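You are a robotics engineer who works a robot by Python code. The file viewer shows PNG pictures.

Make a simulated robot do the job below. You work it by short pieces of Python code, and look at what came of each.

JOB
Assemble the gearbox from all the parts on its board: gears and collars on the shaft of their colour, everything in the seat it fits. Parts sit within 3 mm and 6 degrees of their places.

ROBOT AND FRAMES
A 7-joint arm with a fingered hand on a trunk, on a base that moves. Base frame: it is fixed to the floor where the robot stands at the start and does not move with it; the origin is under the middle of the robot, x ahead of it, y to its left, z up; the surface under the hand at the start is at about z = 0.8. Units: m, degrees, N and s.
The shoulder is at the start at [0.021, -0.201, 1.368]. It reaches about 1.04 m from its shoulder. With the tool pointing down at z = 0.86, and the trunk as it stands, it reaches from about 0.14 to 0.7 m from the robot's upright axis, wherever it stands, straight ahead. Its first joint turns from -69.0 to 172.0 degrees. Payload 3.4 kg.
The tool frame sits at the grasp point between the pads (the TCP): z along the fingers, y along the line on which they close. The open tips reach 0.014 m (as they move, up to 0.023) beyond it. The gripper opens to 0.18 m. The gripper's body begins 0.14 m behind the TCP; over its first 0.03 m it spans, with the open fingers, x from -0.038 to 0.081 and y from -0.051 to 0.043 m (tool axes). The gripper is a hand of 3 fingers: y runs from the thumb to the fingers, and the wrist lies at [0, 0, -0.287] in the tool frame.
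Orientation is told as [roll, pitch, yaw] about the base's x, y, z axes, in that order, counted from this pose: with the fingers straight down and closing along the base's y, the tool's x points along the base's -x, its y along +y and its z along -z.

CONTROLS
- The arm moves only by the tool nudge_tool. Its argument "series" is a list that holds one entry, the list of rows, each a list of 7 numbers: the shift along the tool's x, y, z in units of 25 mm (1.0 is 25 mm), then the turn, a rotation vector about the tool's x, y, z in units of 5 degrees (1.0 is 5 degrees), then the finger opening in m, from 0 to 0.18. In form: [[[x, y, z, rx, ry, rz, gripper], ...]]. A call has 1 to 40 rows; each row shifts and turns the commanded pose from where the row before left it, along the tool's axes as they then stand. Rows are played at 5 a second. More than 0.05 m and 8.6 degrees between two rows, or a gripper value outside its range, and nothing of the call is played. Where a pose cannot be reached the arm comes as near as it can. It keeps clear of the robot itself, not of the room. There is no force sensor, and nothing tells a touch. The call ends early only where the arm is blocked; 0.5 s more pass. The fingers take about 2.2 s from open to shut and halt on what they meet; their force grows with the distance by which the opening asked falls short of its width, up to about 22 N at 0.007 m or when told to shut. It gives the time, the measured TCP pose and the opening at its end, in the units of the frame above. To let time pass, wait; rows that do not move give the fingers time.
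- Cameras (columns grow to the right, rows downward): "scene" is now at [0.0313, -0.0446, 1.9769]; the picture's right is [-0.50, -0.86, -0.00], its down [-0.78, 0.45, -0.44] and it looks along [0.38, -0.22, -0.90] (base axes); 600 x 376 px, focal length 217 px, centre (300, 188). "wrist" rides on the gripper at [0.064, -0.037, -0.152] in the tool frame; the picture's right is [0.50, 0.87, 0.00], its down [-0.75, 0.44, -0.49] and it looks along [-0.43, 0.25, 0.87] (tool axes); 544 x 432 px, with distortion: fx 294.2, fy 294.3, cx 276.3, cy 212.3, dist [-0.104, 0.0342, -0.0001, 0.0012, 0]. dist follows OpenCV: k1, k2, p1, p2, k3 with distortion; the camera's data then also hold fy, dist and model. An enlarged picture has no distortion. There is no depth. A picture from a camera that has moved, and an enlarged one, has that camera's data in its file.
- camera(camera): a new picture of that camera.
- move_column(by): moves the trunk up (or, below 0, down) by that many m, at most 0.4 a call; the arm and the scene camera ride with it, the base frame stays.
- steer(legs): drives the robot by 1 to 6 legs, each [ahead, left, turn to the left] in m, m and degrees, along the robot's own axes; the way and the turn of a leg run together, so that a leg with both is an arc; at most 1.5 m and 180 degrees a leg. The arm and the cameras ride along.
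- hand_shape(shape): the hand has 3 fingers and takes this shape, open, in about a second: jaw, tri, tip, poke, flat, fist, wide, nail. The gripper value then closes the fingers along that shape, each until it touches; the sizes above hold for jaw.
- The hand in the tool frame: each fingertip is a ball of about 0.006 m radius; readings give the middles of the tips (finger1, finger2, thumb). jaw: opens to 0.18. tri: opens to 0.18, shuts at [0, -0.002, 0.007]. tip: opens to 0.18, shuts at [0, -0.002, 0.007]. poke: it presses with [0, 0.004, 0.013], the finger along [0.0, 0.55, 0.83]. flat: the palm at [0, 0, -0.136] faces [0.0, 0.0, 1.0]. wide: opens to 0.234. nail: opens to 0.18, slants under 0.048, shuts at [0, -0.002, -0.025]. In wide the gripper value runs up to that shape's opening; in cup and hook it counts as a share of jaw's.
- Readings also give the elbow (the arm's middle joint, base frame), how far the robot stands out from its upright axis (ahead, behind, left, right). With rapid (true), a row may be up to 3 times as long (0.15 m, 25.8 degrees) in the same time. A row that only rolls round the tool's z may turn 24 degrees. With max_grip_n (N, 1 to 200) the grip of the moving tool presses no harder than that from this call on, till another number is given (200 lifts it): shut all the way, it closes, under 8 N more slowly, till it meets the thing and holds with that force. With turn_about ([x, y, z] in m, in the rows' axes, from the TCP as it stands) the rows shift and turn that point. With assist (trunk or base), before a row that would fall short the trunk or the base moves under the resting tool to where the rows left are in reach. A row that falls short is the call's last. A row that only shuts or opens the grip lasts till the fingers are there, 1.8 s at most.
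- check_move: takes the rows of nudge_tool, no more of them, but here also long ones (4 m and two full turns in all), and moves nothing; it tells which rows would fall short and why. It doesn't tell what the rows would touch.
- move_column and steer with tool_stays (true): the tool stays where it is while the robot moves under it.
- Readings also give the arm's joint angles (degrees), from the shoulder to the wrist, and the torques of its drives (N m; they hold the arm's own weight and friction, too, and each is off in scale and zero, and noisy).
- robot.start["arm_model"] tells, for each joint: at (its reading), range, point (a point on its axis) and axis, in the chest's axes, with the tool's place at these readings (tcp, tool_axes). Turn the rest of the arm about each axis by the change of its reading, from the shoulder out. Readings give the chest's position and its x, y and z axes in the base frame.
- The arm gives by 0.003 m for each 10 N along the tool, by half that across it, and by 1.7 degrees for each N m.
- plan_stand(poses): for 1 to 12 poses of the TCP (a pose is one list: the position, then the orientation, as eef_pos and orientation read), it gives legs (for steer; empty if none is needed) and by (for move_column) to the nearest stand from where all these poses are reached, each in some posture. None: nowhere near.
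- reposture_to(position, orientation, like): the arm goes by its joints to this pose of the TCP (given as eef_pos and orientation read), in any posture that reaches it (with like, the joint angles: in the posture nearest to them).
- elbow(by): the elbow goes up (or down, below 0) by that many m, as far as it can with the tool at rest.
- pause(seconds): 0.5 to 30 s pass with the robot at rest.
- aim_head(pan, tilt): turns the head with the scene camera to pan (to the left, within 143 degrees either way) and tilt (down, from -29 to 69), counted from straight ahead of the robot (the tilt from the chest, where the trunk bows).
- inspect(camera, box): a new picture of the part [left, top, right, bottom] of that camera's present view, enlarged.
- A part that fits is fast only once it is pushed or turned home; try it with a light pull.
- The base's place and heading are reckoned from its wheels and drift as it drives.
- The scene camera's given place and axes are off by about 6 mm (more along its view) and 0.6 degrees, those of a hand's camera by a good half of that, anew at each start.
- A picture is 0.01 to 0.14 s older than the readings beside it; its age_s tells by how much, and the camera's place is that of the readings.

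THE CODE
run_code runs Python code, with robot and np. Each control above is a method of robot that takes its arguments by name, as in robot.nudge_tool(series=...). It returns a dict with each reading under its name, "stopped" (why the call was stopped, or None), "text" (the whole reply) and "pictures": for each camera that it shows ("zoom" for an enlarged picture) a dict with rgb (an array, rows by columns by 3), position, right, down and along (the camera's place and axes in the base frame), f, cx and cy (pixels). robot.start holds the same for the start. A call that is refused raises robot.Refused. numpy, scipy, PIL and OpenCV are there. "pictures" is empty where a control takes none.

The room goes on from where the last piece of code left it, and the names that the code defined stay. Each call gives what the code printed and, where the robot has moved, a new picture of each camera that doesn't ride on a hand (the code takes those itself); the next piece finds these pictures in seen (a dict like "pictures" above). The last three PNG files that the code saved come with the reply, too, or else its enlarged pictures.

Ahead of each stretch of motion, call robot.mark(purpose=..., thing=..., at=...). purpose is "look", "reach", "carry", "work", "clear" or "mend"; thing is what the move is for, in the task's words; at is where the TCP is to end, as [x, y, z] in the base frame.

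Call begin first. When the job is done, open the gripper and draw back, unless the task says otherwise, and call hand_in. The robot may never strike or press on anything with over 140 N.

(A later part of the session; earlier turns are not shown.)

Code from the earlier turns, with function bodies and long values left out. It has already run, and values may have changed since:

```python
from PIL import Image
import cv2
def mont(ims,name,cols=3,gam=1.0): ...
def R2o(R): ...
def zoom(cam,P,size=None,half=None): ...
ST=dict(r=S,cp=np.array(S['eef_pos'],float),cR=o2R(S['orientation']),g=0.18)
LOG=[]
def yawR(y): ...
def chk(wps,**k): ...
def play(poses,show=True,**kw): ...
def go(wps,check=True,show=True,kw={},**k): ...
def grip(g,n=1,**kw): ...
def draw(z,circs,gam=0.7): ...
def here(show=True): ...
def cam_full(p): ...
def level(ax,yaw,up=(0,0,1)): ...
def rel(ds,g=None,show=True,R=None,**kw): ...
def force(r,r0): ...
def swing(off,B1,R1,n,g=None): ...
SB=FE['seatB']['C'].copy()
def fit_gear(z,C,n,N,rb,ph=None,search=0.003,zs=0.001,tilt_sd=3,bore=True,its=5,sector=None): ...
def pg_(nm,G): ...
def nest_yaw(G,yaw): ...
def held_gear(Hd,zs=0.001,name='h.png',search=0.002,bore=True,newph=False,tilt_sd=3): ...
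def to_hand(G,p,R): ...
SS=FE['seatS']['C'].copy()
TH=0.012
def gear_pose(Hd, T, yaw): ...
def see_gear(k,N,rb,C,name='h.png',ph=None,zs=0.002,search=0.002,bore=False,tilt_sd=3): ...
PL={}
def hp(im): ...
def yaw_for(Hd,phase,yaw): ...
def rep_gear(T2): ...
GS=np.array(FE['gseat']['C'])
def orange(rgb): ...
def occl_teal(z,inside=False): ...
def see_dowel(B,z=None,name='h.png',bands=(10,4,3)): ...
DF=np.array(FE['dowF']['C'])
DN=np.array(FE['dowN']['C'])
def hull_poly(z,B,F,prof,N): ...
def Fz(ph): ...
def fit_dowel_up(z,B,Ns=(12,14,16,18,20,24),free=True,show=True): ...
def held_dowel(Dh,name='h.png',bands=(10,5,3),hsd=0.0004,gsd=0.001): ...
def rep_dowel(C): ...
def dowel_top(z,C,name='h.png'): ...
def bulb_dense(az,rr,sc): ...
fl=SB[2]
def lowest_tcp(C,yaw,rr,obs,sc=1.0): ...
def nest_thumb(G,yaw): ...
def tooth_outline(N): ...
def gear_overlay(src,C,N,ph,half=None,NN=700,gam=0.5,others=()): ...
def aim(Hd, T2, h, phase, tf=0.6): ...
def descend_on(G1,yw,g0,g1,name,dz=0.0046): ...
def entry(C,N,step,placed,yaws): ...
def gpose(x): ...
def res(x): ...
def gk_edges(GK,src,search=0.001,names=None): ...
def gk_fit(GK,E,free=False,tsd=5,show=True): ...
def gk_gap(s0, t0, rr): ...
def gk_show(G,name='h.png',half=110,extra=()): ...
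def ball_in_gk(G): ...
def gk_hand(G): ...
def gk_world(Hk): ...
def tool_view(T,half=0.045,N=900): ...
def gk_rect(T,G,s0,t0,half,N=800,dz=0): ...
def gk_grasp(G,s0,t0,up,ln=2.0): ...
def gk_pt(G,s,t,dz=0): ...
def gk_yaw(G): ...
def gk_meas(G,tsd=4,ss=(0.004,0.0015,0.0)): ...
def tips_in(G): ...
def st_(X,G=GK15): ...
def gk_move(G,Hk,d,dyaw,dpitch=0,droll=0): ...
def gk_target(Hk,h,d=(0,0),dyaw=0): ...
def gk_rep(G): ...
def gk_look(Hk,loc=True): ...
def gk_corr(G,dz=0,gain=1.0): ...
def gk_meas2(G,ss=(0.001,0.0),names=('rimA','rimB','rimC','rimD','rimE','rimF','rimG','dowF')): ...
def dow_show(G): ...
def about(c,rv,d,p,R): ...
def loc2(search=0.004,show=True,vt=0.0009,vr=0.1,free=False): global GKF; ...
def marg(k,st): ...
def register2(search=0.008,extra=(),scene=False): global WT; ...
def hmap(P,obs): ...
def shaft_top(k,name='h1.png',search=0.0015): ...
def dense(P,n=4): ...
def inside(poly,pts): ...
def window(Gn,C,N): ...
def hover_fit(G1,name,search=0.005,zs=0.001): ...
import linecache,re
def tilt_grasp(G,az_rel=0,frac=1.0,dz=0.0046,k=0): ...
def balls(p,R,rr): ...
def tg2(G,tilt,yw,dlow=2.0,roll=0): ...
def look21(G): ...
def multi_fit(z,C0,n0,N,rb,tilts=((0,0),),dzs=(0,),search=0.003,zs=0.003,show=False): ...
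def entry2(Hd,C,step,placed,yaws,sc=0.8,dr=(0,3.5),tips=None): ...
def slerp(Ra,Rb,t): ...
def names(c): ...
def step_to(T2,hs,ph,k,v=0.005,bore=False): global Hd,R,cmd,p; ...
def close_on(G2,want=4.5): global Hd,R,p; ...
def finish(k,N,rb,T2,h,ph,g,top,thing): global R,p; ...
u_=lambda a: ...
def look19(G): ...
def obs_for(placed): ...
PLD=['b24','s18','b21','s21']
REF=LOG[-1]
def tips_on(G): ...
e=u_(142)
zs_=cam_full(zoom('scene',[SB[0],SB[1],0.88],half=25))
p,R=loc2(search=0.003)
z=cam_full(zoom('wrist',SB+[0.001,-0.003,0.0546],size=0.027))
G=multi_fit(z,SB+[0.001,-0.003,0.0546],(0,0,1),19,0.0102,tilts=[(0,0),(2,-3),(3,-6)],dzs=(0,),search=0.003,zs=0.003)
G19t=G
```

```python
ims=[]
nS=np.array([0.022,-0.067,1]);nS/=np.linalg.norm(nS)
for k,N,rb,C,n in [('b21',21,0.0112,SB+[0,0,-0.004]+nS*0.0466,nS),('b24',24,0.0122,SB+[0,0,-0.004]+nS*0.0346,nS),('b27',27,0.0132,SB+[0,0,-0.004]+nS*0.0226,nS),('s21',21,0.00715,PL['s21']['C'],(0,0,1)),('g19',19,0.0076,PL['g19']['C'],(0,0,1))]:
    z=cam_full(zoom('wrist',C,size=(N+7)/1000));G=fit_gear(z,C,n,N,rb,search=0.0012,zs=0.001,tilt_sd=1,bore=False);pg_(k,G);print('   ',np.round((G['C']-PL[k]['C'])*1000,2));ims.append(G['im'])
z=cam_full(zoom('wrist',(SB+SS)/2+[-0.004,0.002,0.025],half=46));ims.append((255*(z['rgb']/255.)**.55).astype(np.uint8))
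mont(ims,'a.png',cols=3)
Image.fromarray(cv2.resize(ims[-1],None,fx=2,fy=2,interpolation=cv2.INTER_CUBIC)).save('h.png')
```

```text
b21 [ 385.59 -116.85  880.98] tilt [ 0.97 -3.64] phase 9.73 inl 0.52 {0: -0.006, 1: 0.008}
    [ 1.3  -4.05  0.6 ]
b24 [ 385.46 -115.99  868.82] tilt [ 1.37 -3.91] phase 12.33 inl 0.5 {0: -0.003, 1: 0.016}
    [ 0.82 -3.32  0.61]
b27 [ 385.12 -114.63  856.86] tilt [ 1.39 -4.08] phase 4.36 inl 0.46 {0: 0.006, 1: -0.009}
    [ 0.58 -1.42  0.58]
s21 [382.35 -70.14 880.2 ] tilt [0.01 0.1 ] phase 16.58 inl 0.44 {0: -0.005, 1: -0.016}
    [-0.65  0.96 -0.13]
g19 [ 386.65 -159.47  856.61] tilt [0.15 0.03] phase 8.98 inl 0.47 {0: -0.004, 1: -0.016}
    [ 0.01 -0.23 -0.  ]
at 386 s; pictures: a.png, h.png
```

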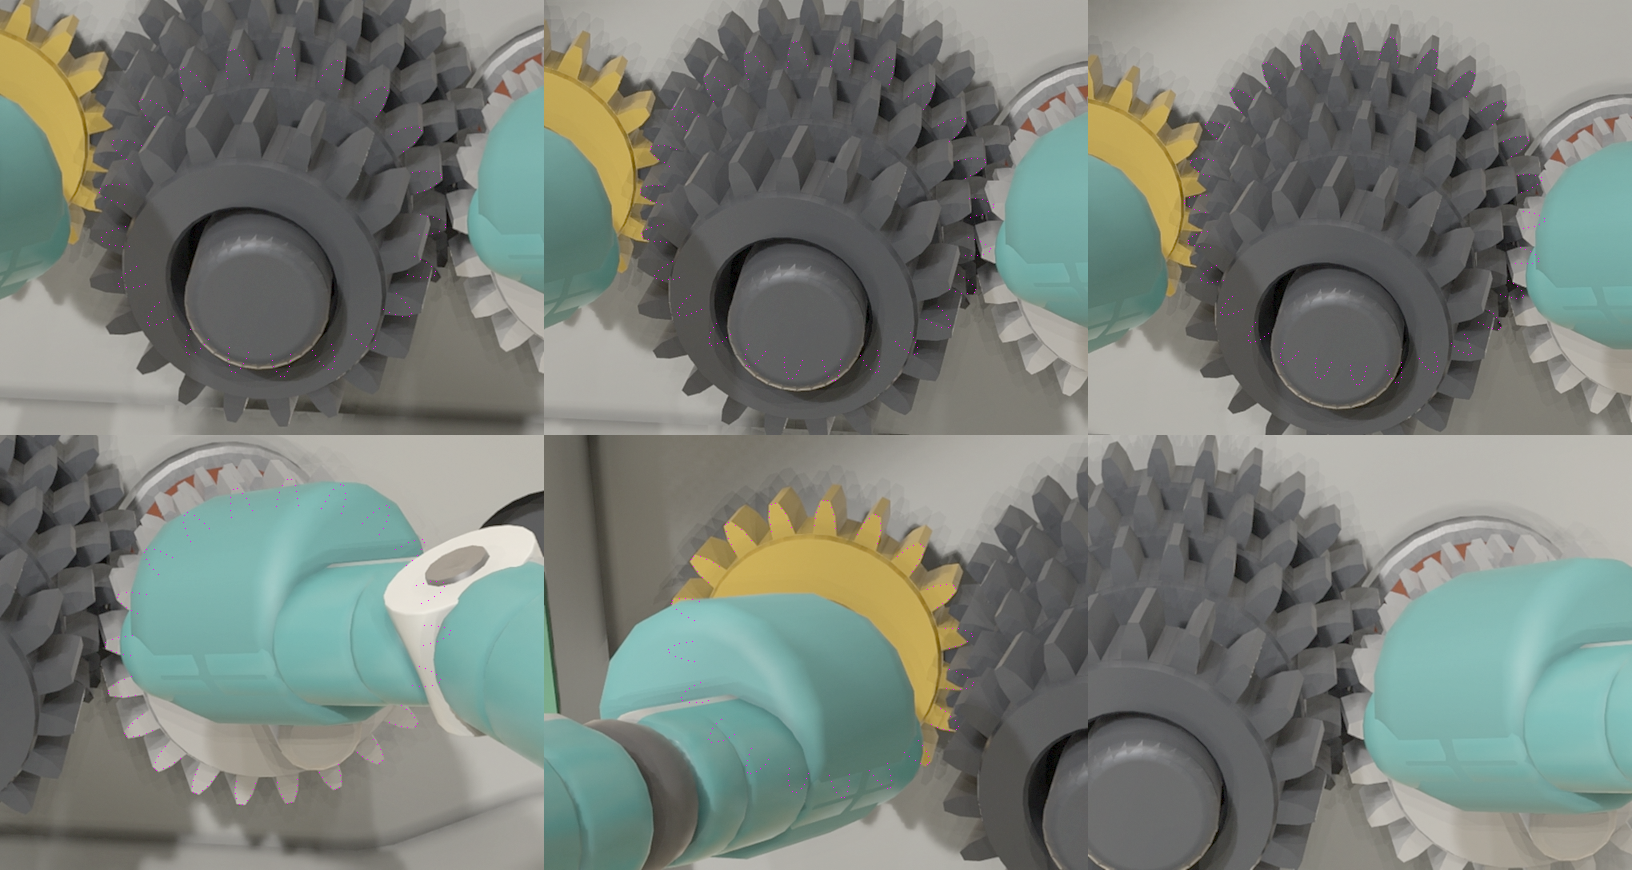

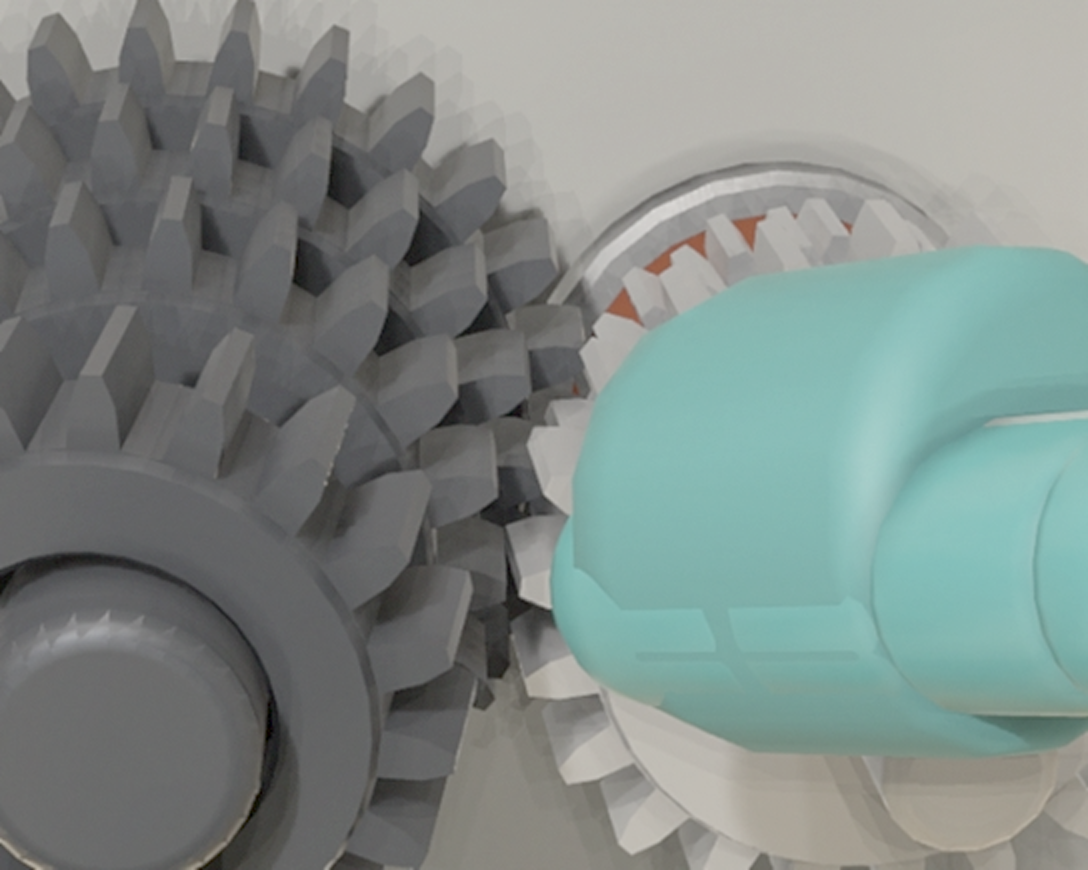

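```python
ks=sorted([k for k in linecache.cache if re.fullmatch(r'code\d+',k)],key=lambda k:int(k[4:]))
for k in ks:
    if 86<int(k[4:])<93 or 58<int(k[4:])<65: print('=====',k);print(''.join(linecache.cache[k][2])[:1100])
print(len(LOG))
for i,l in enumerate(LOG):
    if abs(l['eef_pos'][0]-0.385)<0.012 and abs(l['eef_pos'][1]+0.113)<0.012 and l['t']<140 and l['eef_pos'][2]<0.9: print(i,l['t'],l['eef_pos'],l['orientation'],l['width'],force(l,LOG[i-1]))
```

```text
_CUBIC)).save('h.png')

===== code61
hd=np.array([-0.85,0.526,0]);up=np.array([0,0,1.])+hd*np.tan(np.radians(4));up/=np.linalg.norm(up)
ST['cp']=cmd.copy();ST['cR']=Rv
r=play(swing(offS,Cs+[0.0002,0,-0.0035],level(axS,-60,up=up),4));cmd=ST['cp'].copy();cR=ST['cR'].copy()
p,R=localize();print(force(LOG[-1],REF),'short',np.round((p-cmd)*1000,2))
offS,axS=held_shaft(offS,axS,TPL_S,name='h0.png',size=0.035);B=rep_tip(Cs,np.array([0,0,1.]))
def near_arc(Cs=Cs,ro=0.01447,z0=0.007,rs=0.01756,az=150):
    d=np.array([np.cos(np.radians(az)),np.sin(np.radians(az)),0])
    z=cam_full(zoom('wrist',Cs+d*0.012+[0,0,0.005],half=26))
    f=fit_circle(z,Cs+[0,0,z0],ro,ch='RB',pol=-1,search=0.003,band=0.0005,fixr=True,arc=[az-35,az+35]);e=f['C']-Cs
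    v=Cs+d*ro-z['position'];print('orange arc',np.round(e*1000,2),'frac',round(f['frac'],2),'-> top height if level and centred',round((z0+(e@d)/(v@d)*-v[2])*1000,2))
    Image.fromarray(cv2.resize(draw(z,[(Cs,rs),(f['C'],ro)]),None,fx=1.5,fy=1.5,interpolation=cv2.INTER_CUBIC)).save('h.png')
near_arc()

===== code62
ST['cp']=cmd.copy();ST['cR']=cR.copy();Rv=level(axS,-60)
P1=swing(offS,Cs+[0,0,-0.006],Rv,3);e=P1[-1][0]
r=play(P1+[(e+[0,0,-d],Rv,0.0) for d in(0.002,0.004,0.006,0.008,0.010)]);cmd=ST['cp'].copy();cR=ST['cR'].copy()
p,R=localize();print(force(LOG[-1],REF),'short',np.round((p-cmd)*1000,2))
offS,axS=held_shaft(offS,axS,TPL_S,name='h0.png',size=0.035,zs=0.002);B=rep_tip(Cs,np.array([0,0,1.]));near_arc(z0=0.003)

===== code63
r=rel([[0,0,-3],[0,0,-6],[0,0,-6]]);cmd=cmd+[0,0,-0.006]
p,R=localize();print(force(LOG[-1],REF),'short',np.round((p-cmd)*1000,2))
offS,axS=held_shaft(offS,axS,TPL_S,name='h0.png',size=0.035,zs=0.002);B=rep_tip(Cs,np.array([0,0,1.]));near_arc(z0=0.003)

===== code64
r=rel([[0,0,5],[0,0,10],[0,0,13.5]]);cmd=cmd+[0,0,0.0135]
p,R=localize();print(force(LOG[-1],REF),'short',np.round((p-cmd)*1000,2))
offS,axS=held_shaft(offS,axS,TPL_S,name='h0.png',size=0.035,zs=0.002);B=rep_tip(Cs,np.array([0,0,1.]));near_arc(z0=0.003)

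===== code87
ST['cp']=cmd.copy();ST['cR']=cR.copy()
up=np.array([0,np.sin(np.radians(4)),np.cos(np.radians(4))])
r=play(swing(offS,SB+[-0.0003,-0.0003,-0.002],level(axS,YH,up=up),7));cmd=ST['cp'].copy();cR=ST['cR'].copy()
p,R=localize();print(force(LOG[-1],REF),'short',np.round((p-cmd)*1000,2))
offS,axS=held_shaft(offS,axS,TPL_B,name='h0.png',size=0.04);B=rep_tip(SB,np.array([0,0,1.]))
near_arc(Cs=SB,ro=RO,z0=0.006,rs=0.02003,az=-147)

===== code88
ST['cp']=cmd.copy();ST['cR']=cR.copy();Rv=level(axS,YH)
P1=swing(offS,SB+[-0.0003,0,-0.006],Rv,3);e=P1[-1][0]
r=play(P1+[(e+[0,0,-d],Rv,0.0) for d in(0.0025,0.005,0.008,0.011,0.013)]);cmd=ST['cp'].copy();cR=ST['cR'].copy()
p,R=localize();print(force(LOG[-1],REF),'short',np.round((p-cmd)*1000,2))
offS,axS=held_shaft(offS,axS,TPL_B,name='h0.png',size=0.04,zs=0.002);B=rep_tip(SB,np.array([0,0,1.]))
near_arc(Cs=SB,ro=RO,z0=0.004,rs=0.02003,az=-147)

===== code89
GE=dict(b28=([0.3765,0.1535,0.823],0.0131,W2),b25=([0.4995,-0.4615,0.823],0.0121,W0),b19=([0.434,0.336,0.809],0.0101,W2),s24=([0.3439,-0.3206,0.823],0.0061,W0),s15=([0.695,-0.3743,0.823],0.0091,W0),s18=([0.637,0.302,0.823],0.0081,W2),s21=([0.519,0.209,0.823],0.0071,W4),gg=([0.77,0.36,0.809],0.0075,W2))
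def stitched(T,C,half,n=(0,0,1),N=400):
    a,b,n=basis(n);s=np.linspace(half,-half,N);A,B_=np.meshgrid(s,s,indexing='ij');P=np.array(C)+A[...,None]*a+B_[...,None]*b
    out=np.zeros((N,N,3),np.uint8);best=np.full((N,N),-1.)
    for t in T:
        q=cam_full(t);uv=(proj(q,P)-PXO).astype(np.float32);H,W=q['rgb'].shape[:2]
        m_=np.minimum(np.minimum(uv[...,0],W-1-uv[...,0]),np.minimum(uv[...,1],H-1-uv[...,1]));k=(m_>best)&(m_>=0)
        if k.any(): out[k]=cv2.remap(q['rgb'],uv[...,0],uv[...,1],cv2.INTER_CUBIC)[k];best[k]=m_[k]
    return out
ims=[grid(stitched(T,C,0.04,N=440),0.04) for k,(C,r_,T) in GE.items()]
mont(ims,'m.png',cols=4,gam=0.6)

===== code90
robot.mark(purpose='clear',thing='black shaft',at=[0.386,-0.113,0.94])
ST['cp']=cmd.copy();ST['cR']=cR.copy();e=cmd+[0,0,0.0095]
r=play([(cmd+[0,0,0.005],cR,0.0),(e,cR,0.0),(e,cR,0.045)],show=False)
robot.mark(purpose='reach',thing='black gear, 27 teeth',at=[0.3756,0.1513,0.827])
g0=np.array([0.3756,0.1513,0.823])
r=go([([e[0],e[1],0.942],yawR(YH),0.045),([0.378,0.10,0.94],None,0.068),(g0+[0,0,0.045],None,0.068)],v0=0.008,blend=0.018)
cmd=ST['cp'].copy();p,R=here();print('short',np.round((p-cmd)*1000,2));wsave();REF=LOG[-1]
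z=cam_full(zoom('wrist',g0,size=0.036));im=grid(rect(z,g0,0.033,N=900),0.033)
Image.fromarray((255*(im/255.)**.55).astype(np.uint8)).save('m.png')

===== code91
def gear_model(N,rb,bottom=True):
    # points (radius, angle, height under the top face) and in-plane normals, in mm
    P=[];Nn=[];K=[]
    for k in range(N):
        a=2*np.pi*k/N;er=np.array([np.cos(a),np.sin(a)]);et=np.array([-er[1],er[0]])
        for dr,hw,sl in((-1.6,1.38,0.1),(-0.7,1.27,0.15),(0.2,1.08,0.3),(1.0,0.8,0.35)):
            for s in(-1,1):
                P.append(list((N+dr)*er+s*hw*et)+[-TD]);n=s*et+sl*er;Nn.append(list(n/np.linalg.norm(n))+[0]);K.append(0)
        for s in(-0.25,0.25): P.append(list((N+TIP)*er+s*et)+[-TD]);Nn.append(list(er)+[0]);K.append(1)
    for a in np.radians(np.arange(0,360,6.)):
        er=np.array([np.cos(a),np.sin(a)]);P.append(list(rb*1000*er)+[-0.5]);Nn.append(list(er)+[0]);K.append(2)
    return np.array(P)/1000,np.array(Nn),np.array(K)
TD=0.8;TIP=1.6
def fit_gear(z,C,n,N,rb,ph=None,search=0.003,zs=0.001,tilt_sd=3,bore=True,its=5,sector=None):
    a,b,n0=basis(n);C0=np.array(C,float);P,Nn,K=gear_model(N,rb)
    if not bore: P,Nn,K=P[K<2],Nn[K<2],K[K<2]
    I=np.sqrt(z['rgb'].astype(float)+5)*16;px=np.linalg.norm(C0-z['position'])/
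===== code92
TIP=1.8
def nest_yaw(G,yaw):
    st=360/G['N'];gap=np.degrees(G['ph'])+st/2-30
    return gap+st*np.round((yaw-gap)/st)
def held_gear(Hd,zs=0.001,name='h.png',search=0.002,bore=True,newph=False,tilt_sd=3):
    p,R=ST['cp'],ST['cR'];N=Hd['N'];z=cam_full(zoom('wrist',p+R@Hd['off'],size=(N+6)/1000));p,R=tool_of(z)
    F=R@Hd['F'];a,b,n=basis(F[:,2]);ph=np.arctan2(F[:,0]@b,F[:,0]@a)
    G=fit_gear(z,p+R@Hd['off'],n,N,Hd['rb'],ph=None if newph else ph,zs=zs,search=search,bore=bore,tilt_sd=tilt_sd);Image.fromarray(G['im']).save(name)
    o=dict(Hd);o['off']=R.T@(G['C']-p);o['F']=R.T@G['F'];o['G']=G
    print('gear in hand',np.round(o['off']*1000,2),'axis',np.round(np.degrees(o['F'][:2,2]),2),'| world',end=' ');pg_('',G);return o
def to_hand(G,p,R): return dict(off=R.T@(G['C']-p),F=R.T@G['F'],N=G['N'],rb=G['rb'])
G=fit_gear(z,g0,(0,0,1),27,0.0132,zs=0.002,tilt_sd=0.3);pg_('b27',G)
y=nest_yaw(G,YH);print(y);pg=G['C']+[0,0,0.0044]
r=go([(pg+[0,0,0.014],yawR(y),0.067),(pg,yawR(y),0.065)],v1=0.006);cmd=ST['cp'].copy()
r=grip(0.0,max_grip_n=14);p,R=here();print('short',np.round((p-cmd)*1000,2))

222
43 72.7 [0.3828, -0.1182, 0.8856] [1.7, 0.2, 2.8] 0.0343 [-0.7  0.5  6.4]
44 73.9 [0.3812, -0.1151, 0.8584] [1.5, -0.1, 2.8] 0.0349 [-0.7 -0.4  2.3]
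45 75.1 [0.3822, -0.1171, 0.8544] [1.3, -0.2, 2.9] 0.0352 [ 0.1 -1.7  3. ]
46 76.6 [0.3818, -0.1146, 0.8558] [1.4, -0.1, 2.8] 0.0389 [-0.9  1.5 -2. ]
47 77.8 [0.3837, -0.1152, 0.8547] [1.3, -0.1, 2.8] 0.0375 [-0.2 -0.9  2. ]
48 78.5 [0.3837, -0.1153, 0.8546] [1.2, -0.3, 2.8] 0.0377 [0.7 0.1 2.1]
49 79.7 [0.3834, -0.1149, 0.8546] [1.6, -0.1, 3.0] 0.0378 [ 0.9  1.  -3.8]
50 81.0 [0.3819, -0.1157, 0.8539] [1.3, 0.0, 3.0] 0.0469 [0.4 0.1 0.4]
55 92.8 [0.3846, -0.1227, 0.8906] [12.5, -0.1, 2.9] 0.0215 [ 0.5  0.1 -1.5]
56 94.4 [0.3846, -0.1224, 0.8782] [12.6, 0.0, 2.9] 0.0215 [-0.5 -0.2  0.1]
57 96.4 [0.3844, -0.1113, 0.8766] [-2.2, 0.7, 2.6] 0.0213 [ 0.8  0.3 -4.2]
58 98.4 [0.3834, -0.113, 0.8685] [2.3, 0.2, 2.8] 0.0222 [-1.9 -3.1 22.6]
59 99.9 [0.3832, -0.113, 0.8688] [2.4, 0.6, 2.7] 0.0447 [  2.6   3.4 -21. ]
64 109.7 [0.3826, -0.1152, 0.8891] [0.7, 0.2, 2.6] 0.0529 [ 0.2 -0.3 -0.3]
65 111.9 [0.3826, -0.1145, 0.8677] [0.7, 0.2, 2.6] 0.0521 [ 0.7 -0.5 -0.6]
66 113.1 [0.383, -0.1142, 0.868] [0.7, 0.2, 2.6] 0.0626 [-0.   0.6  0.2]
at 386 s; pictures: none, as the robot has not moved
```

```python
ob2=[(np.array([0.3856,-0.1169]),0.0228,fl+0.0435),(np.array([0.3855,-0.116]),0.0258,fl+0.032),(SS,0.0228,fl+0.0428),(SS,0.007,fl+0.0546),(SS,0.006,0.908),(GS,0.0074,fl+0.0438),(DN,0.005,0.876),(DF,0.005,0.876)]
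for k in (-1,0,1):
  for frac in (1,0.75):
    pk,Rk,yw,y0=tilt_grasp(G19t,k=k,frac=frac,dz=0.0042);o=[]
    for rr in (25.3,29,31.3):
        o.append([round(float(((lambda P:P[:,2]-hmap(P,ob2))(bulb_dense(az,rr,0.8)@Rk.T+pk)).min()*1000),1) for az in(30,150,-90)])
    print(k,frac,round(yw,1),np.round(R2o(Rk),1),o)
```

```text
-1 1 -42.4 [  2.9  12.7 -42.1] [[-6.1, 8.2, 10.6], [-10.8, 21.3, 24.2], [-11.2, 22.7, 47.1]]
-1 0.75 -42.4 [  2.1   9.5 -42.2] [[-8.3, 9.5, 11.1], [-12.9, 27.3, 24.8], [-13.4, 23.3, 47.6]]
0 1 -23.4 [  6.9  11.1 -22.8] [[14.8, 9.3, 5.5], [15.6, 21.5, 4.6], [16.1, 23.5, 4.2]]
0 0.75 -23.4 [  5.1   8.3 -23. ] [[12.8, 10.1, 6.1], [13.3, 22.7, 5.1], [13.7, 24.9, 5.1]]
1 1 -4.5 [10.1  8.3 -3.7] [[15.7, 10.8, -0.9], [19.1, 22.6, -1.6], [29.7, 29.1, -2.0]]
1 0.75 -4.5 [ 7.6  6.2 -4.1] [[14.3, 11.0, 0.7], [18.1, 22.9, 0.2], [28.3, 29.8, -0.1]]
at 386 s; pictures: none, as the robot has not moved
```

```python
pk,Rk,yw,y0=tilt_grasp(G19t,frac=0.95,dz=0.0038);n=G19t['n']
robot.mark(purpose='mend',thing='black 19T gear',at=[round(float(v),4) for v in pk])
REF=LOG[-1]
r=go([(pk+n*0.013,Rk,0.051),(pk,Rk,0.050)],v=0.008,v0=0.005,v1=0.004,blend=0.004,wmax=4);print(force(LOG[-1],REF))
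p,R=loc2(search=0.004)
z=cam_full(zoom('wrist',G19t['C'],size=0.027));G=fit_gear(z,G19t['C'],G19t['n'],19,0.0102,ph=G19t['ph'],search=0.002,zs=0.002,tilt_sd=3);pg_('b19',G);Image.fromarray(G['im']).save('h.png');tips_on(G);G19u=G
```

```text
t 387.4 pos [0.3852, -0.116, 0.9045] ori [6.2, 10.5, -22.9] w 0.0512 stopped None
  cmd-meas mm [ 2.3 -3.7 -0.9] tips [[0.0277, 0.0157, 0.0075], [-0.0269, 0.0157, 0.0064], [0.0003, -0.031, 0.0066]] q [91.6, 61.5, -75.7, 128.6, 104.5, -93.0, 2.1] elbow [0.193, -0.4453, 1.1405] tq [17.46, 1.96, 9.04, 0.0, -0.35, 0.22, -0.01]
[ 0.4 -0.5 -0.5]
loc {'At': 0.7, 'Ab': 0.3, 'Bt': 0.5, 'Bb': 0.3, 'Ct': 0.4, 'Cb': 0.2, 'Dt': 0.2, 'Db': 0.2, 'Et': 0.1, 'Eb': 0.1, 'Gt': 0.3, 'Gb': 0.2} dv [-0.7 -0.4  0.2] [-0.15  0.01 -0.06] 
 tcp [ 386.81 -119.58  904.02] [  6.22  10.46 -22.89] 
b19 [ 387.02 -118.98  899.98] tilt [  7.31 -10.45] phase 16.48 inl 0.77 {0: 0.002, 1: -0.02, 2: 0.021}
depth 3.9 radial 32.3 az 128.0 off gap 7.3; depth 2.3 radial 30.5 az 7.6 off gap 0.6; depth 2.3 radial 31.2 az -115.9 off gap -9.2;
at 387 s; pictures: scene, h.png
```

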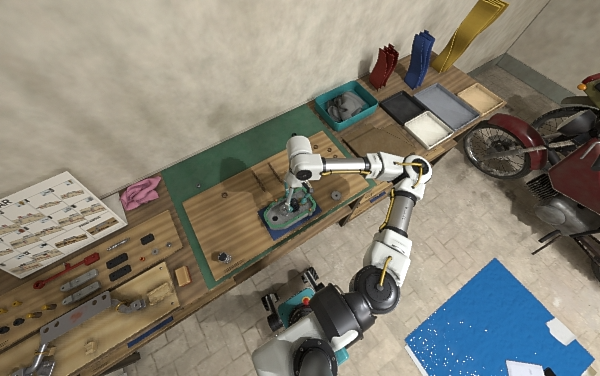

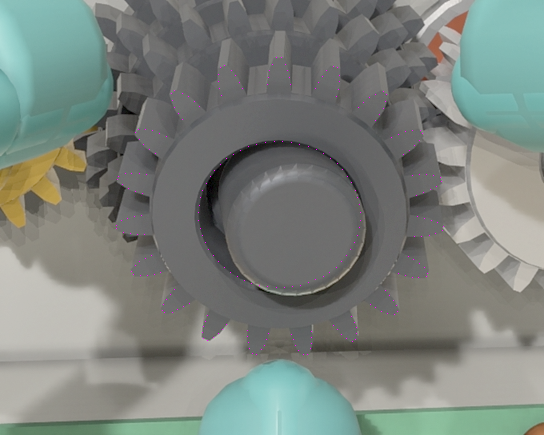

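```python
p1=p-G19u['n']*0.0006+[0.0001,0.0004,0]
r=play([(p1,R,0.047),(p1,R,0.0)],max_grip_n=11);print(force(LOG[-1],REF))
cmd=(ST['cp'].copy(),ST['cR'].copy())
p,R=loc2(search=0.003,show=False);Hd=to_hand(G19u,p,R);Hd=held_gear(Hd,search=0.003,zs=0.002);tips_on(Hd['G']);rep_gear(SB);o=shaft_top('B',search=0.007)
```

```text
t 388.8 pos [0.3877, -0.1168, 0.9043] ori [6.2, 10.5, -22.9] w 0.0387 stopped None
  cmd-meas mm [-0.9 -2.3 -0.9] tips [[0.0208, 0.0136, 0.007], [-0.0188, 0.0108, 0.0053], [0.0, -0.0243, 0.0076]] q [91.5, 61.4, -75.8, 128.5, 104.4, -92.9, 2.1] elbow [0.197, -0.4502, 1.142] tq [18.14, 1.75, 9.52, 0.65, -0.11, 0.09, -0.06]
[ 1.6 -0.3 -2.7]
gear in hand [ 1.91 -0.46  3.6 ] axis [1.61 0.05] | world  [ 385.19 -118.32  900.04] tilt [ 5.68 -9.08] phase 15.05 inl 0.64 {0: 0.001, 1: -0.018, 2: 0.019}
depth 2.9 radial 23.6 az 119.9 off gap 0.6; depth 2.3 radial 23.5 az 5.5 off gap -0.1; depth 4.1 radial 23.9 az -109.7 off gap -1.6; 
bottom [-0.63 -3.17 50.62]
shaft top off [-0.28 -4.12] rms 0.05 0.99
at 389 s; pictures: scene, h.png, h1.png
```

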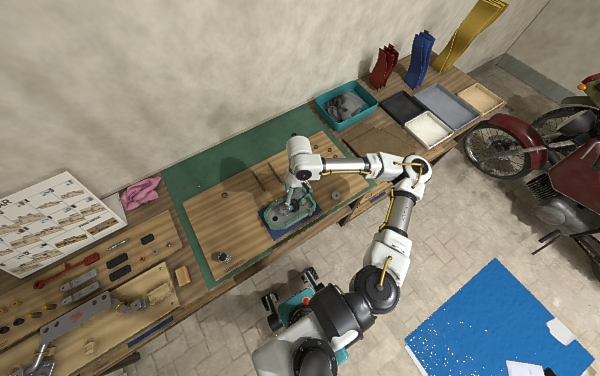

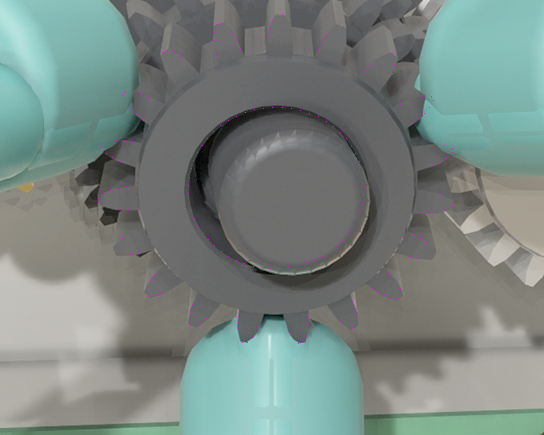

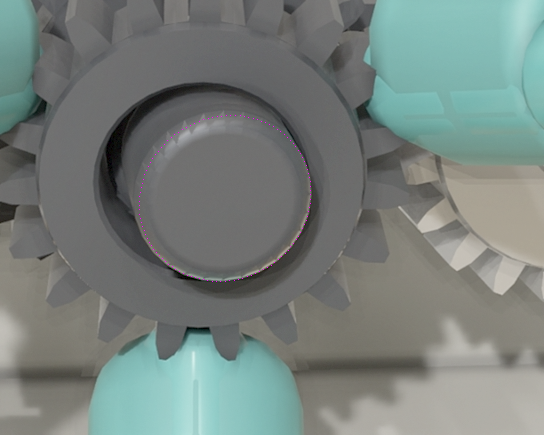

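```python
TB=SB[:2]+np.array([-0.05,0.2])/1000
R1=level(Hd['F'][:,2],-23.0);offb=Hd['off']-TH*Hd['F'][:,2]
r=play(swing(offb,np.array([TB[0],TB[1],fl+0.0503]),R1,6));print(force(LOG[-1],REF))
cmd=(ST['cp'].copy(),ST['cR'].copy())
p,R=loc2(search=0.003,show=False);Hd=held_gear(Hd,search=0.003,zs=0.002,bore=False);tips_on(Hd['G']);rep_gear(TB);o=shaft_top('B',search=0.005)
```

```text
t 390.6 pos [0.3877, -0.1117, 0.9047] ori [0.2, 1.4, -23.2] w 0.038 stopped None
  cmd-meas mm [-1.1 -1.7 -1.2] tips [[0.0221, 0.0137, 0.007], [-0.0182, 0.0108, 0.0077], [0.0002, -0.0238, 0.0069]] q [93.3, 57.3, -78.2, 134.4, 96.3, -97.6, 11.1] elbow [0.2176, -0.4319, 1.1454] tq [17.59, 0.76, 8.55, -0.06, -0.15, 0.11, -0.09]
[ 1.3 -0.4 -0.3]
gear in hand [ 2.27 -0.69  3.75] axis [0.91 0.22] | world  [ 384.21 -113.54  899.78] tilt [ 0.48 -0.2 ] phase 16.05 inl 0.69 {0: -0.003, 1: -0.019}
depth 2.9 radial 24.5 az 120.7 off gap 0.5; depth 4.2 radial 23.4 az 6.1 off gap -0.5; depth 3.3 radial 23.2 az -108.3 off gap -1.2; 
bottom [-0.47 -0.45 50.14]
shaft top off [-0.39 -0.43] rms 0.051 1.0
at 391 s; pictures: scene, h.png, h1.png
```

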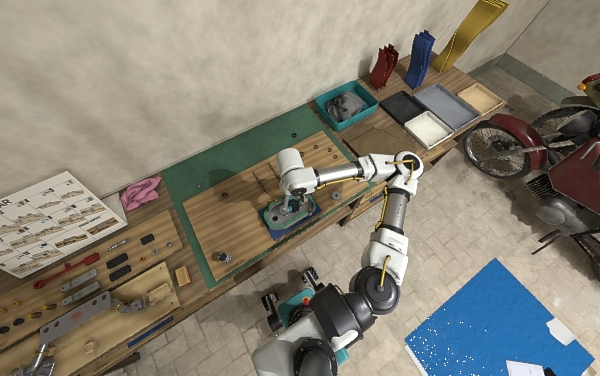

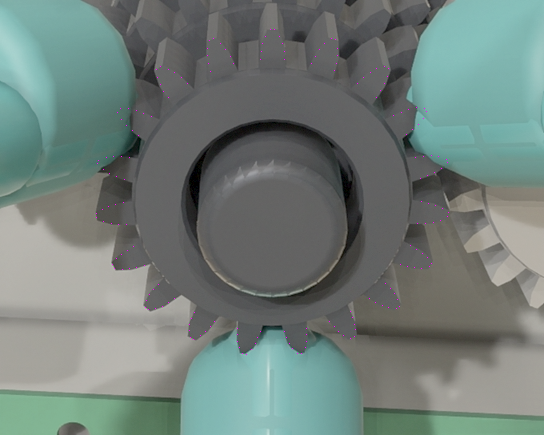

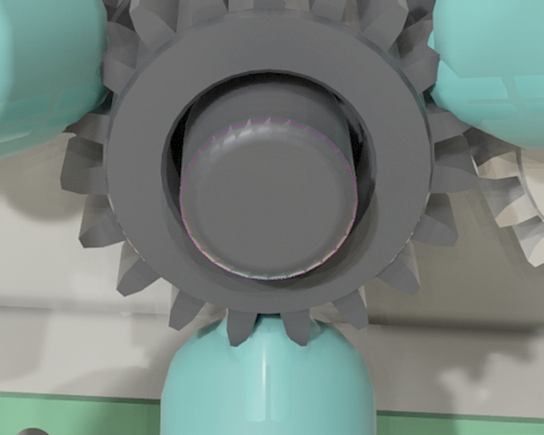

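```python
print(entry2(Hd,SB,54.6,PLD,[-25,-23,-21]))
REF=LOG[-1]
finish('b19',19,0.0102,TB,45.0,16.0,0.047,54.6,'black 19T gear')
o=shaft_top('B',search=0.003)
```

```text
{-25: (10.8, 14.4), -23: (10.8, 16.4), -21: (10.8, 18.4)}
force [-0.1 -1.6  0.5] w 0.0382
gear in hand [ 2.34 -1.11  3.49] axis [1.17 0.24] | world  [ 384.15 -113.2   895.47] tilt [0.39 0.04] phase 16.15 inl 0.66 {0: -0.001, 1: -0.018}
bottom [-0.52 -0.16 45.83]
b19 [ 384.16 -113.3   892.27] tilt [0.23 0.07] phase 15.87 inl 0.79 {0: 0.003, 1: -0.017}
   top - (axis, floor) [-0.43 -0.25 54.64]
shaft top off [-0.39 -0.21] rms 0.055 0.94
at 393 s; pictures: scene, h.png, h2.png, h1.png
```

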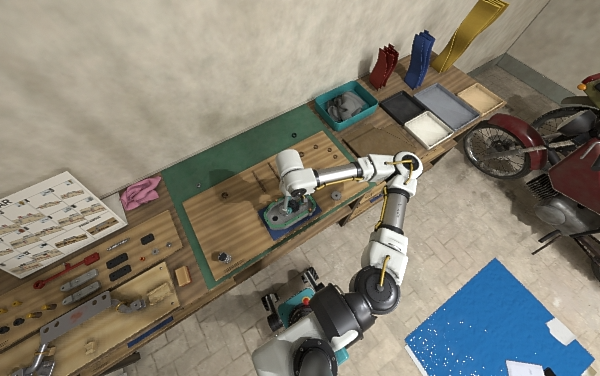

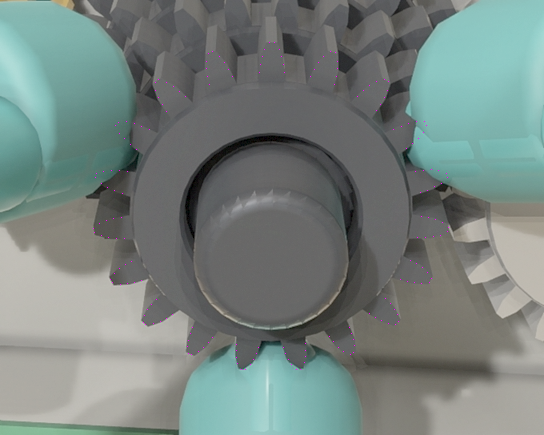

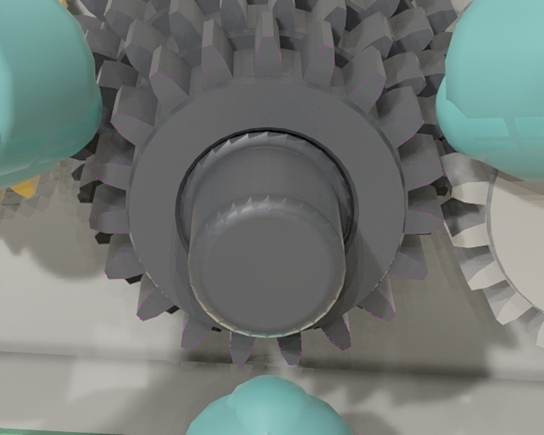

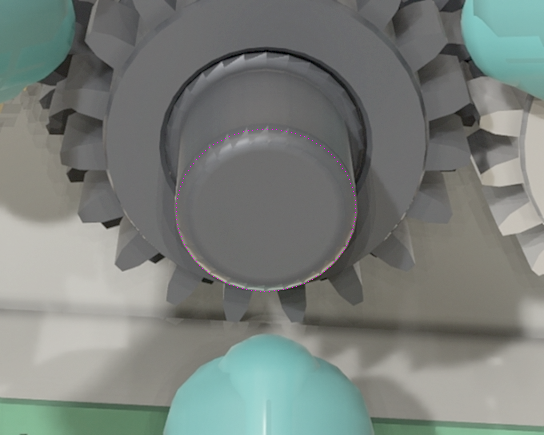

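```python
p,R=loc2(search=0.002,show=False)
def stack_check(keys):
    spec=dict(b27=(27,0.0132,SB,18.6),b24=(24,0.0122,SB,30.6),b21=(21,0.0112,SB,42.6),b19=(19,0.0102,SB,54.6),s15=(15,0.00915,SS,18.8),s18=(18,0.00815,SS,30.8),s21=(21,0.00715,SS,42.8),s23=(23,0.00615,SS,54.8),g19=(19,0.0076,GS,18.9));ims=[]
    for k in keys:
        N,rb,A_,h=spec[k];C=np.array([A_[0],A_[1],fl+h/1000]);z=cam_full(zoom('wrist',C,size=(N+7)/1000))
        G=fit_gear(z,C,(0,0,1),N,rb,search=0.0012,zs=0.002,tilt_sd=1,bore=False);print(k,'off',np.round((G['C']-C)*1000,2),'tilt',np.round(np.degrees(G['n'][:2]),2),'phase',round(np.degrees(G['ph'])%(360/N),2),'inl',round(G['inl'],2));ims.append(G['im'])
    mont(ims,'a.png',cols=3)
stack_check(['b21','b24','b27','s21','g19'])
ST['cp'],ST['cR']=p,R
G1=dict(C=np.array([0.3435,-0.3200,0.8237]),N=23,rb=0.00615,ph=np.radians(14.06));yw=nest_yaw(G1,-50);print(yw)
pk=G1['C']+[0,0,0.0046];p0=ST['cp'].copy()
robot.mark(purpose='reach',thing='silver 23T gear',at=[round(float(v),4) for v in pk])
wps=[(p0+[0,0,0.042],None,0.052),(pk+[0.005,0.03,0.095],yawR(yw+3),0.064),(pk+[0,0,0.03],yawR(yw),0.064)]
print(chk(wps+[(pk,None)]))
r=go(wps,v=0.04,v0=0.008,v1=0.008,blend=0.02)
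G1b=hover_fit(G1,'s23')
```

```text
b21 off [-0.14 -0.43 -0.16] tilt [ 0.13 -0.04] phase 8.34 inl 0.47
b24 off [-0.28 -0.34  0.33] tilt [ 0.16 -0.38] phase 10.72 inl 0.4
b27 off [-0.23  0.   -0.36] tilt [0.04 0.07] phase 3.92 inl 0.4
s21 off [ 0.64  1.6  -0.47] tilt [-0.26  0.28] phase 4.76 inl 0.22
g19 off [-0.29 -0.3   0.04] tilt [0.24 0.03] phase 8.97 inl 0.52
-55.0704347826087
every row is in reach
t 395.4 pos [0.3449, -0.3171, 0.8596] ori [0.0, -0.1, -55.3] w 0.0644 stopped None
  cmd-meas mm [-1.4 -2.9 -1.3] tips [[0.0336, 0.0189, 0.007], [-0.0333, 0.0192, 0.0068], [0.0002, -0.0381, 0.0065]] q [84.9, 87.5, -79.1, 135.2, 88.8, -90.1, 13.4] elbow [0.0315, -0.5092, 1.1505] tq [10.04, 3.77, 8.94, 0.18, -0.54, 0.15, 0.03]
tcp [ 342.88 -319.4   859.94] [ 7.000e-02  1.000e-02 -5.539e+01]
s23 [ 341.96 -320.15  824.35] tilt [ 0.14 -0.07] phase 13.89 inl 0.82 {0: 0.014, 1: -0.017, 2: -0.02}
at 395 s; pictures: scene, a.png, h.png, w.png
```

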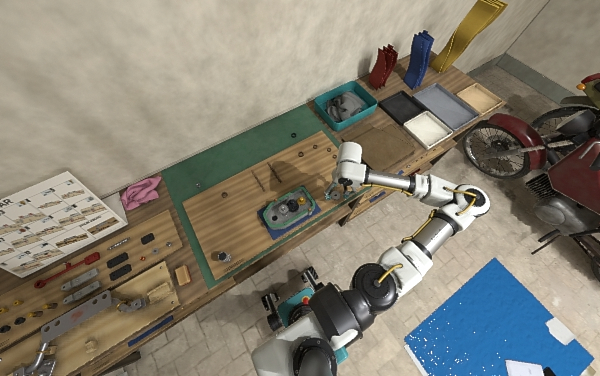

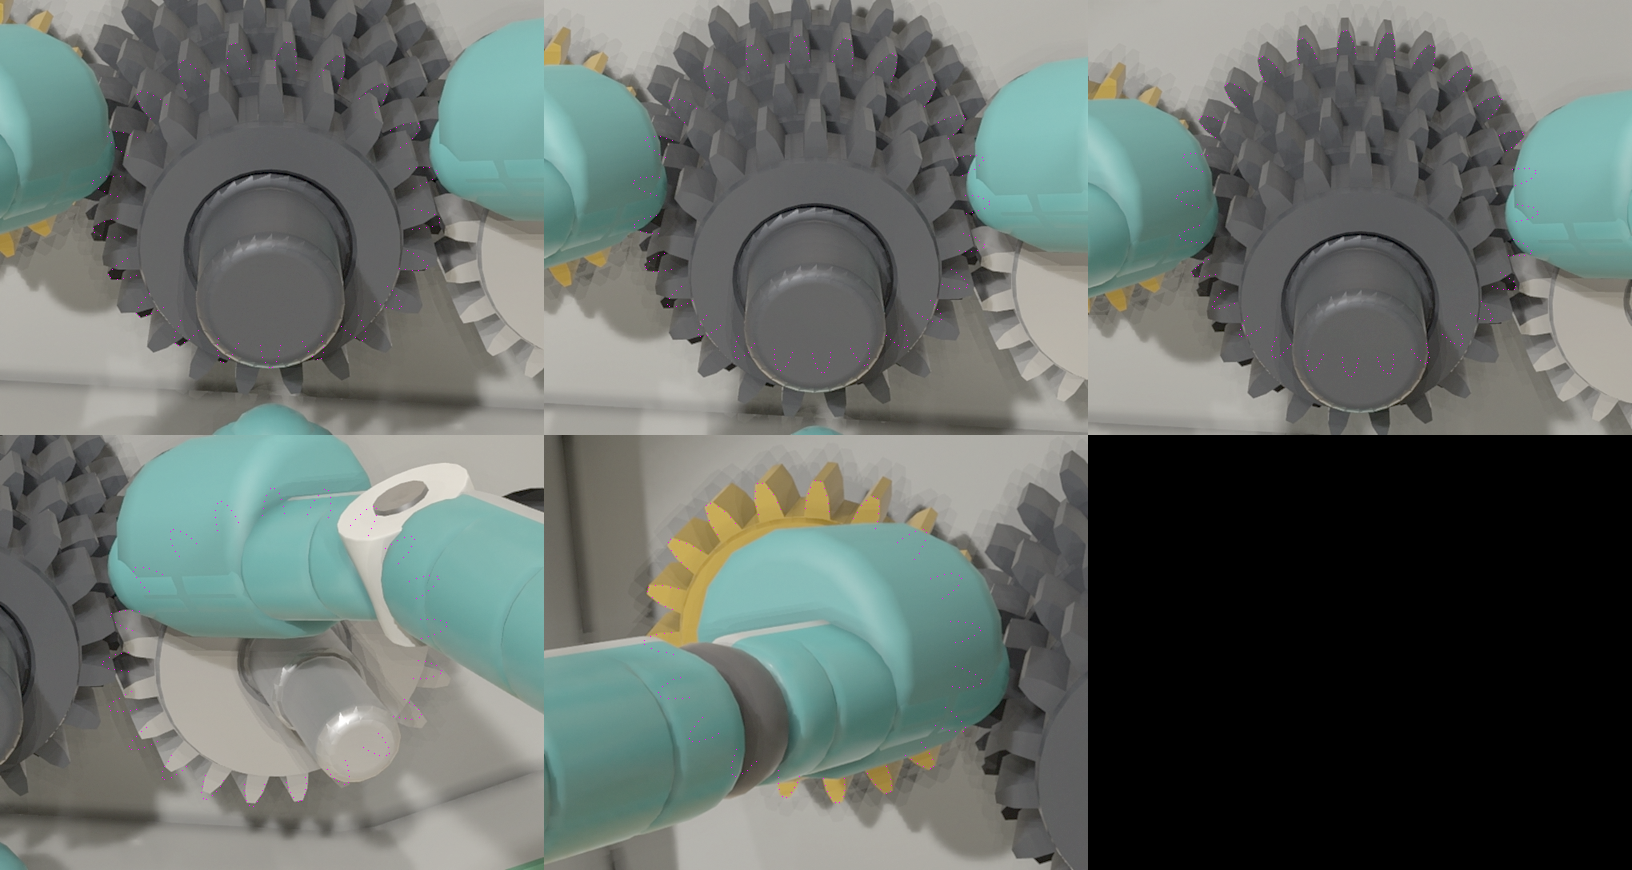

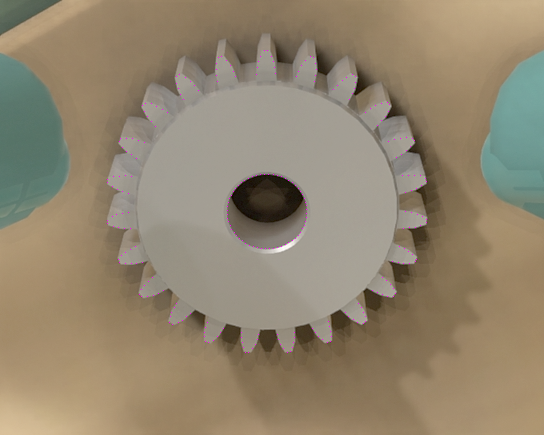

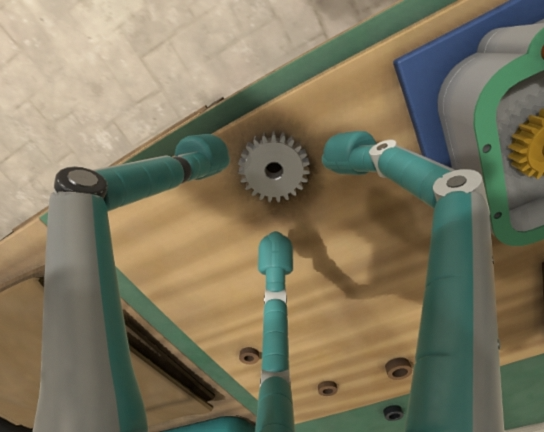

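```python
yw=nest_yaw(G1b,yw);pk=G1b['C']*[1,1,0]+[0,0,0.8240+0.0044]-0.0027*u_(30+yw)
REF=LOG[-1]
r=go([(pk+[0,0,0.016],yawR(yw),0.062),(pk,yawR(yw),0.060)],v=0.014,v0=0.008,v1=0.005,blend=0.006,show=False)
p,R=here();z=cam_full(zoom('wrist',G1b['C'],size=0.032));G2=fit_gear(z,G1b['C'],(0,0,1),23,0.00615,ph=G1b['ph'],search=0.003,zs=0.001,tilt_sd=1);pg_('s23',G2);tips_on(G2);print(force(LOG[-1],REF),np.round(R.T@(G2['C']-p)*1000,2))
```

```text
tcp [ 341.87 -318.47  828.1 ] [ 1.400e-01 -1.000e-02 -5.535e+01]
s23 [ 344.26 -318.85  823.67] tilt [ 0.06 -0.02] phase 13.92 inl 0.9 {0: 0.015, 1: -0.017, 2: -0.019}
depth 2.2 radial 36.4 az 97.6 off gap -2.4; depth 2.2 radial 33.3 az -26.1 off gap -0.9; depth 3.8 radial 37.9 az -146.8 off gap 3.6; 
[ 0.1 -0.   0.4] [-1.67  1.74  4.43]
at 396 s; pictures: scene, 8197_zoom.png
```

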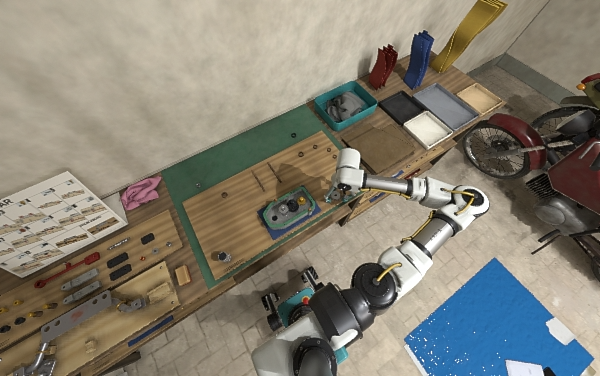

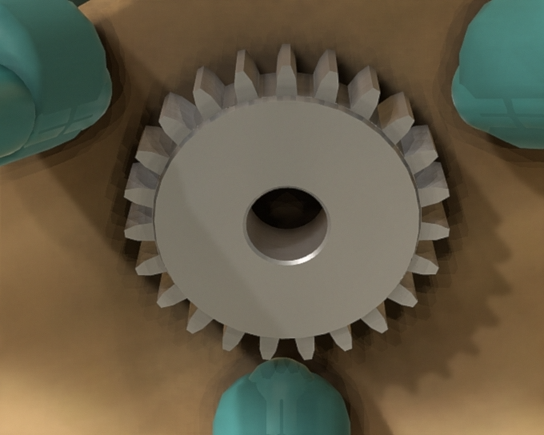

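```python
r=grip(0.0,max_grip_n=11)
p,R=here();Hd=to_hand(G2,p,R);Hd=held_gear(Hd,search=0.003);tips_on(Hd['G'])
TSV=SS[:2]+np.array([0.2,0.6])/1000
w_=window(PL['b19'],PL['b19']['C'][:2]+(TSV-PL['b19']['C'][:2])/np.linalg.norm(TSV-PL['b19']['C'][:2])*0.042,23);print(w_)
PHS=w_[0];yP=yaw_for(Hd,PHS,-57);print(yP,entry2(Hd,SS,54.6,PLD+['b19'],[round(yP)-2,round(yP),round(yP)+2]))
```

```text
t 397.6 pos [0.3414, -0.3172, 0.8282] ori [0.0, -0.2, -55.3] w 0.0433 stopped None
  cmd-meas mm [ 0.5 -1.3 -0.1] tips [[0.0224, 0.0131, 0.0059], [-0.0261, 0.0163, 0.0076], [0.0001, -0.0267, 0.007]] q [81.3, 87.8, -81.4, 135.4, 84.5, -86.0, 13.6] elbow [0.0273, -0.5111, 1.1466] tq [9.68, 4.73, 8.51, 1.13, -0.34, 0.26, -0.02]
tcp [ 341.88 -318.68  827.62] [ 1.200e-01 -4.000e-02 -5.536e+01]
gear in hand [-2.52  2.04  4.21] axis [-0.3  0.2] | world  [ 345.   -319.59  823.42] tilt [ 0.21 -0.17] phase 14.0 inl 0.81 {0: 0.02, 1: -0.019, 2: -0.019}
depth 1.8 radial 27.3 az 100.7 off gap 0.6; depth 3.2 radial 27.6 az -24.2 off gap 0.9; depth 2.9 radial 28.9 az -150.5 off gap -0.2; 
(np.float64(13.81), (np.float64(-2.0), np.float64(2.0)), np.float64(42.0))
-55.54907393216411 {-58: (20.0, 11.4), -56: (20.0, 13.4), -54: (20.0, 15.4)}
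at 398 s; pictures: scene, h.png
```

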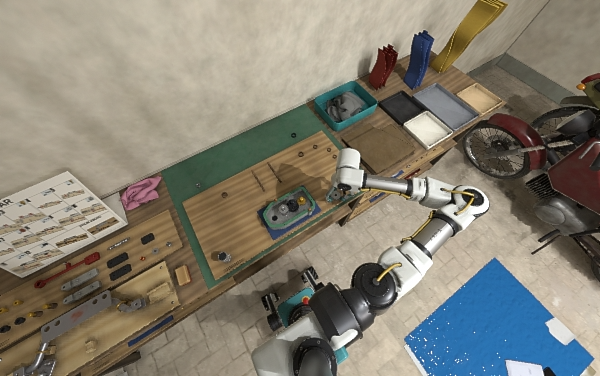

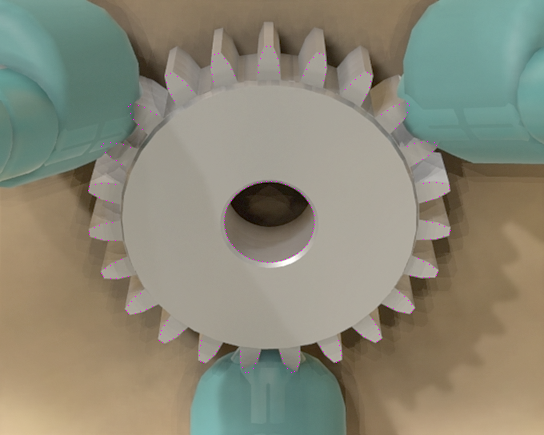

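```python
pT,RT=gear_pose(Hd,[TSV[0],TSV[1],0.918],yP)
robot.mark(purpose='carry',thing='silver 23T gear',at=[round(float(v),4) for v in pT-[0,0,0.036]])
p0=ST['cp'].copy()
r=go([(p0+[0,0,0.03],None),(np.array([0.352,-0.285,0.948]),None),(pT+[-0.002,-0.014,0.012],RT),(pT,RT)],v=0.04,v0=0.008,v1=0.006,blend=0.04)
p,R=loc2(search=0.004)
Hd=held_gear(Hd);rep_gear(TSV);tips_on(Hd['G']);REF=LOG[-1]
Gb=see_gear('b19',19,0.0102,PL['b19']['C'],name='h2.png',ph=PL['b19']['ph'],search=0.001,zs=0.0003,tilt_sd=0.5)
z=cam_full(zoom('wrist',SS+[0,0,0.05],size=0.03));Image.fromarray(cv2.resize(draw(z,[(SS+[0,0,0.0684],0.0049),(SS+[0,0,0.0418],0.00694),(SS+[0,0,0.0538],0.00594)],gam=0.8),None,fx=2,fy=2,interpolation=cv2.INTER_CUBIC)).save('a.png')
```

```text
t 400.3 pos [0.3775, -0.0692, 0.9345] ori [0.2, -0.6, -55.3] w 0.0431 stopped None
  cmd-meas mm [ 2.1 -0.6 -0.3] tips [[0.0223, 0.014, 0.0063], [-0.0261, 0.0163, 0.0076], [0.0005, -0.0252, 0.0056]] q [97.6, 51.1, -77.4, 135.8, 99.5, -99.3, 51.2] elbow [0.2464, -0.4027, 1.1622] tq [19.09, 0.67, 9.41, -0.81, -0.61, 0.16, -0.09]
loc {'At': 0.8, 'Ab': 0.7, 'Ct': 0.3, 'Cb': 0.4, 'Dt': 0.2, 'Db': 0.1, 'Et': 0.7, 'Eb': 0.3, 'Ft': 0.1, 'Fb': 0.1, 'seatD': 0.4} dv [-0.5  0.5  0.9] [-0.1   0.05 -0.09] 
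 tcp [377.73 -71.07 932.92] [  0.19  -0.46 -55.3 ] 
gear in hand [-3.08  2.82  3.96] axis [-0.46  1.18] | world  [381.82 -72.01 929.  ] tilt [0.82 0.56] phase 13.24 inl 0.81 {0: -0.007, 1: -0.018, 2: 0.019}
bottom [-1.1  -1.39 79.36]
depth 2.3 radial 27.7 az 100.8 off gap 1.5; depth 3.2 radial 26.7 az -24.9 off gap 1.0; depth 2.2 radial 28.2 az -152.6 off gap -1.5; 
b19 [ 384.27 -113.22  892.23] tilt [0.33 0.04] phase 15.55 inl 0.43 {0: 0.0, 1: -0.02}
   top - (axis, floor) [ 0.11  0.08 54.6 ]
at 400 s; pictures: scene, h.png, h2.png, a.png
```

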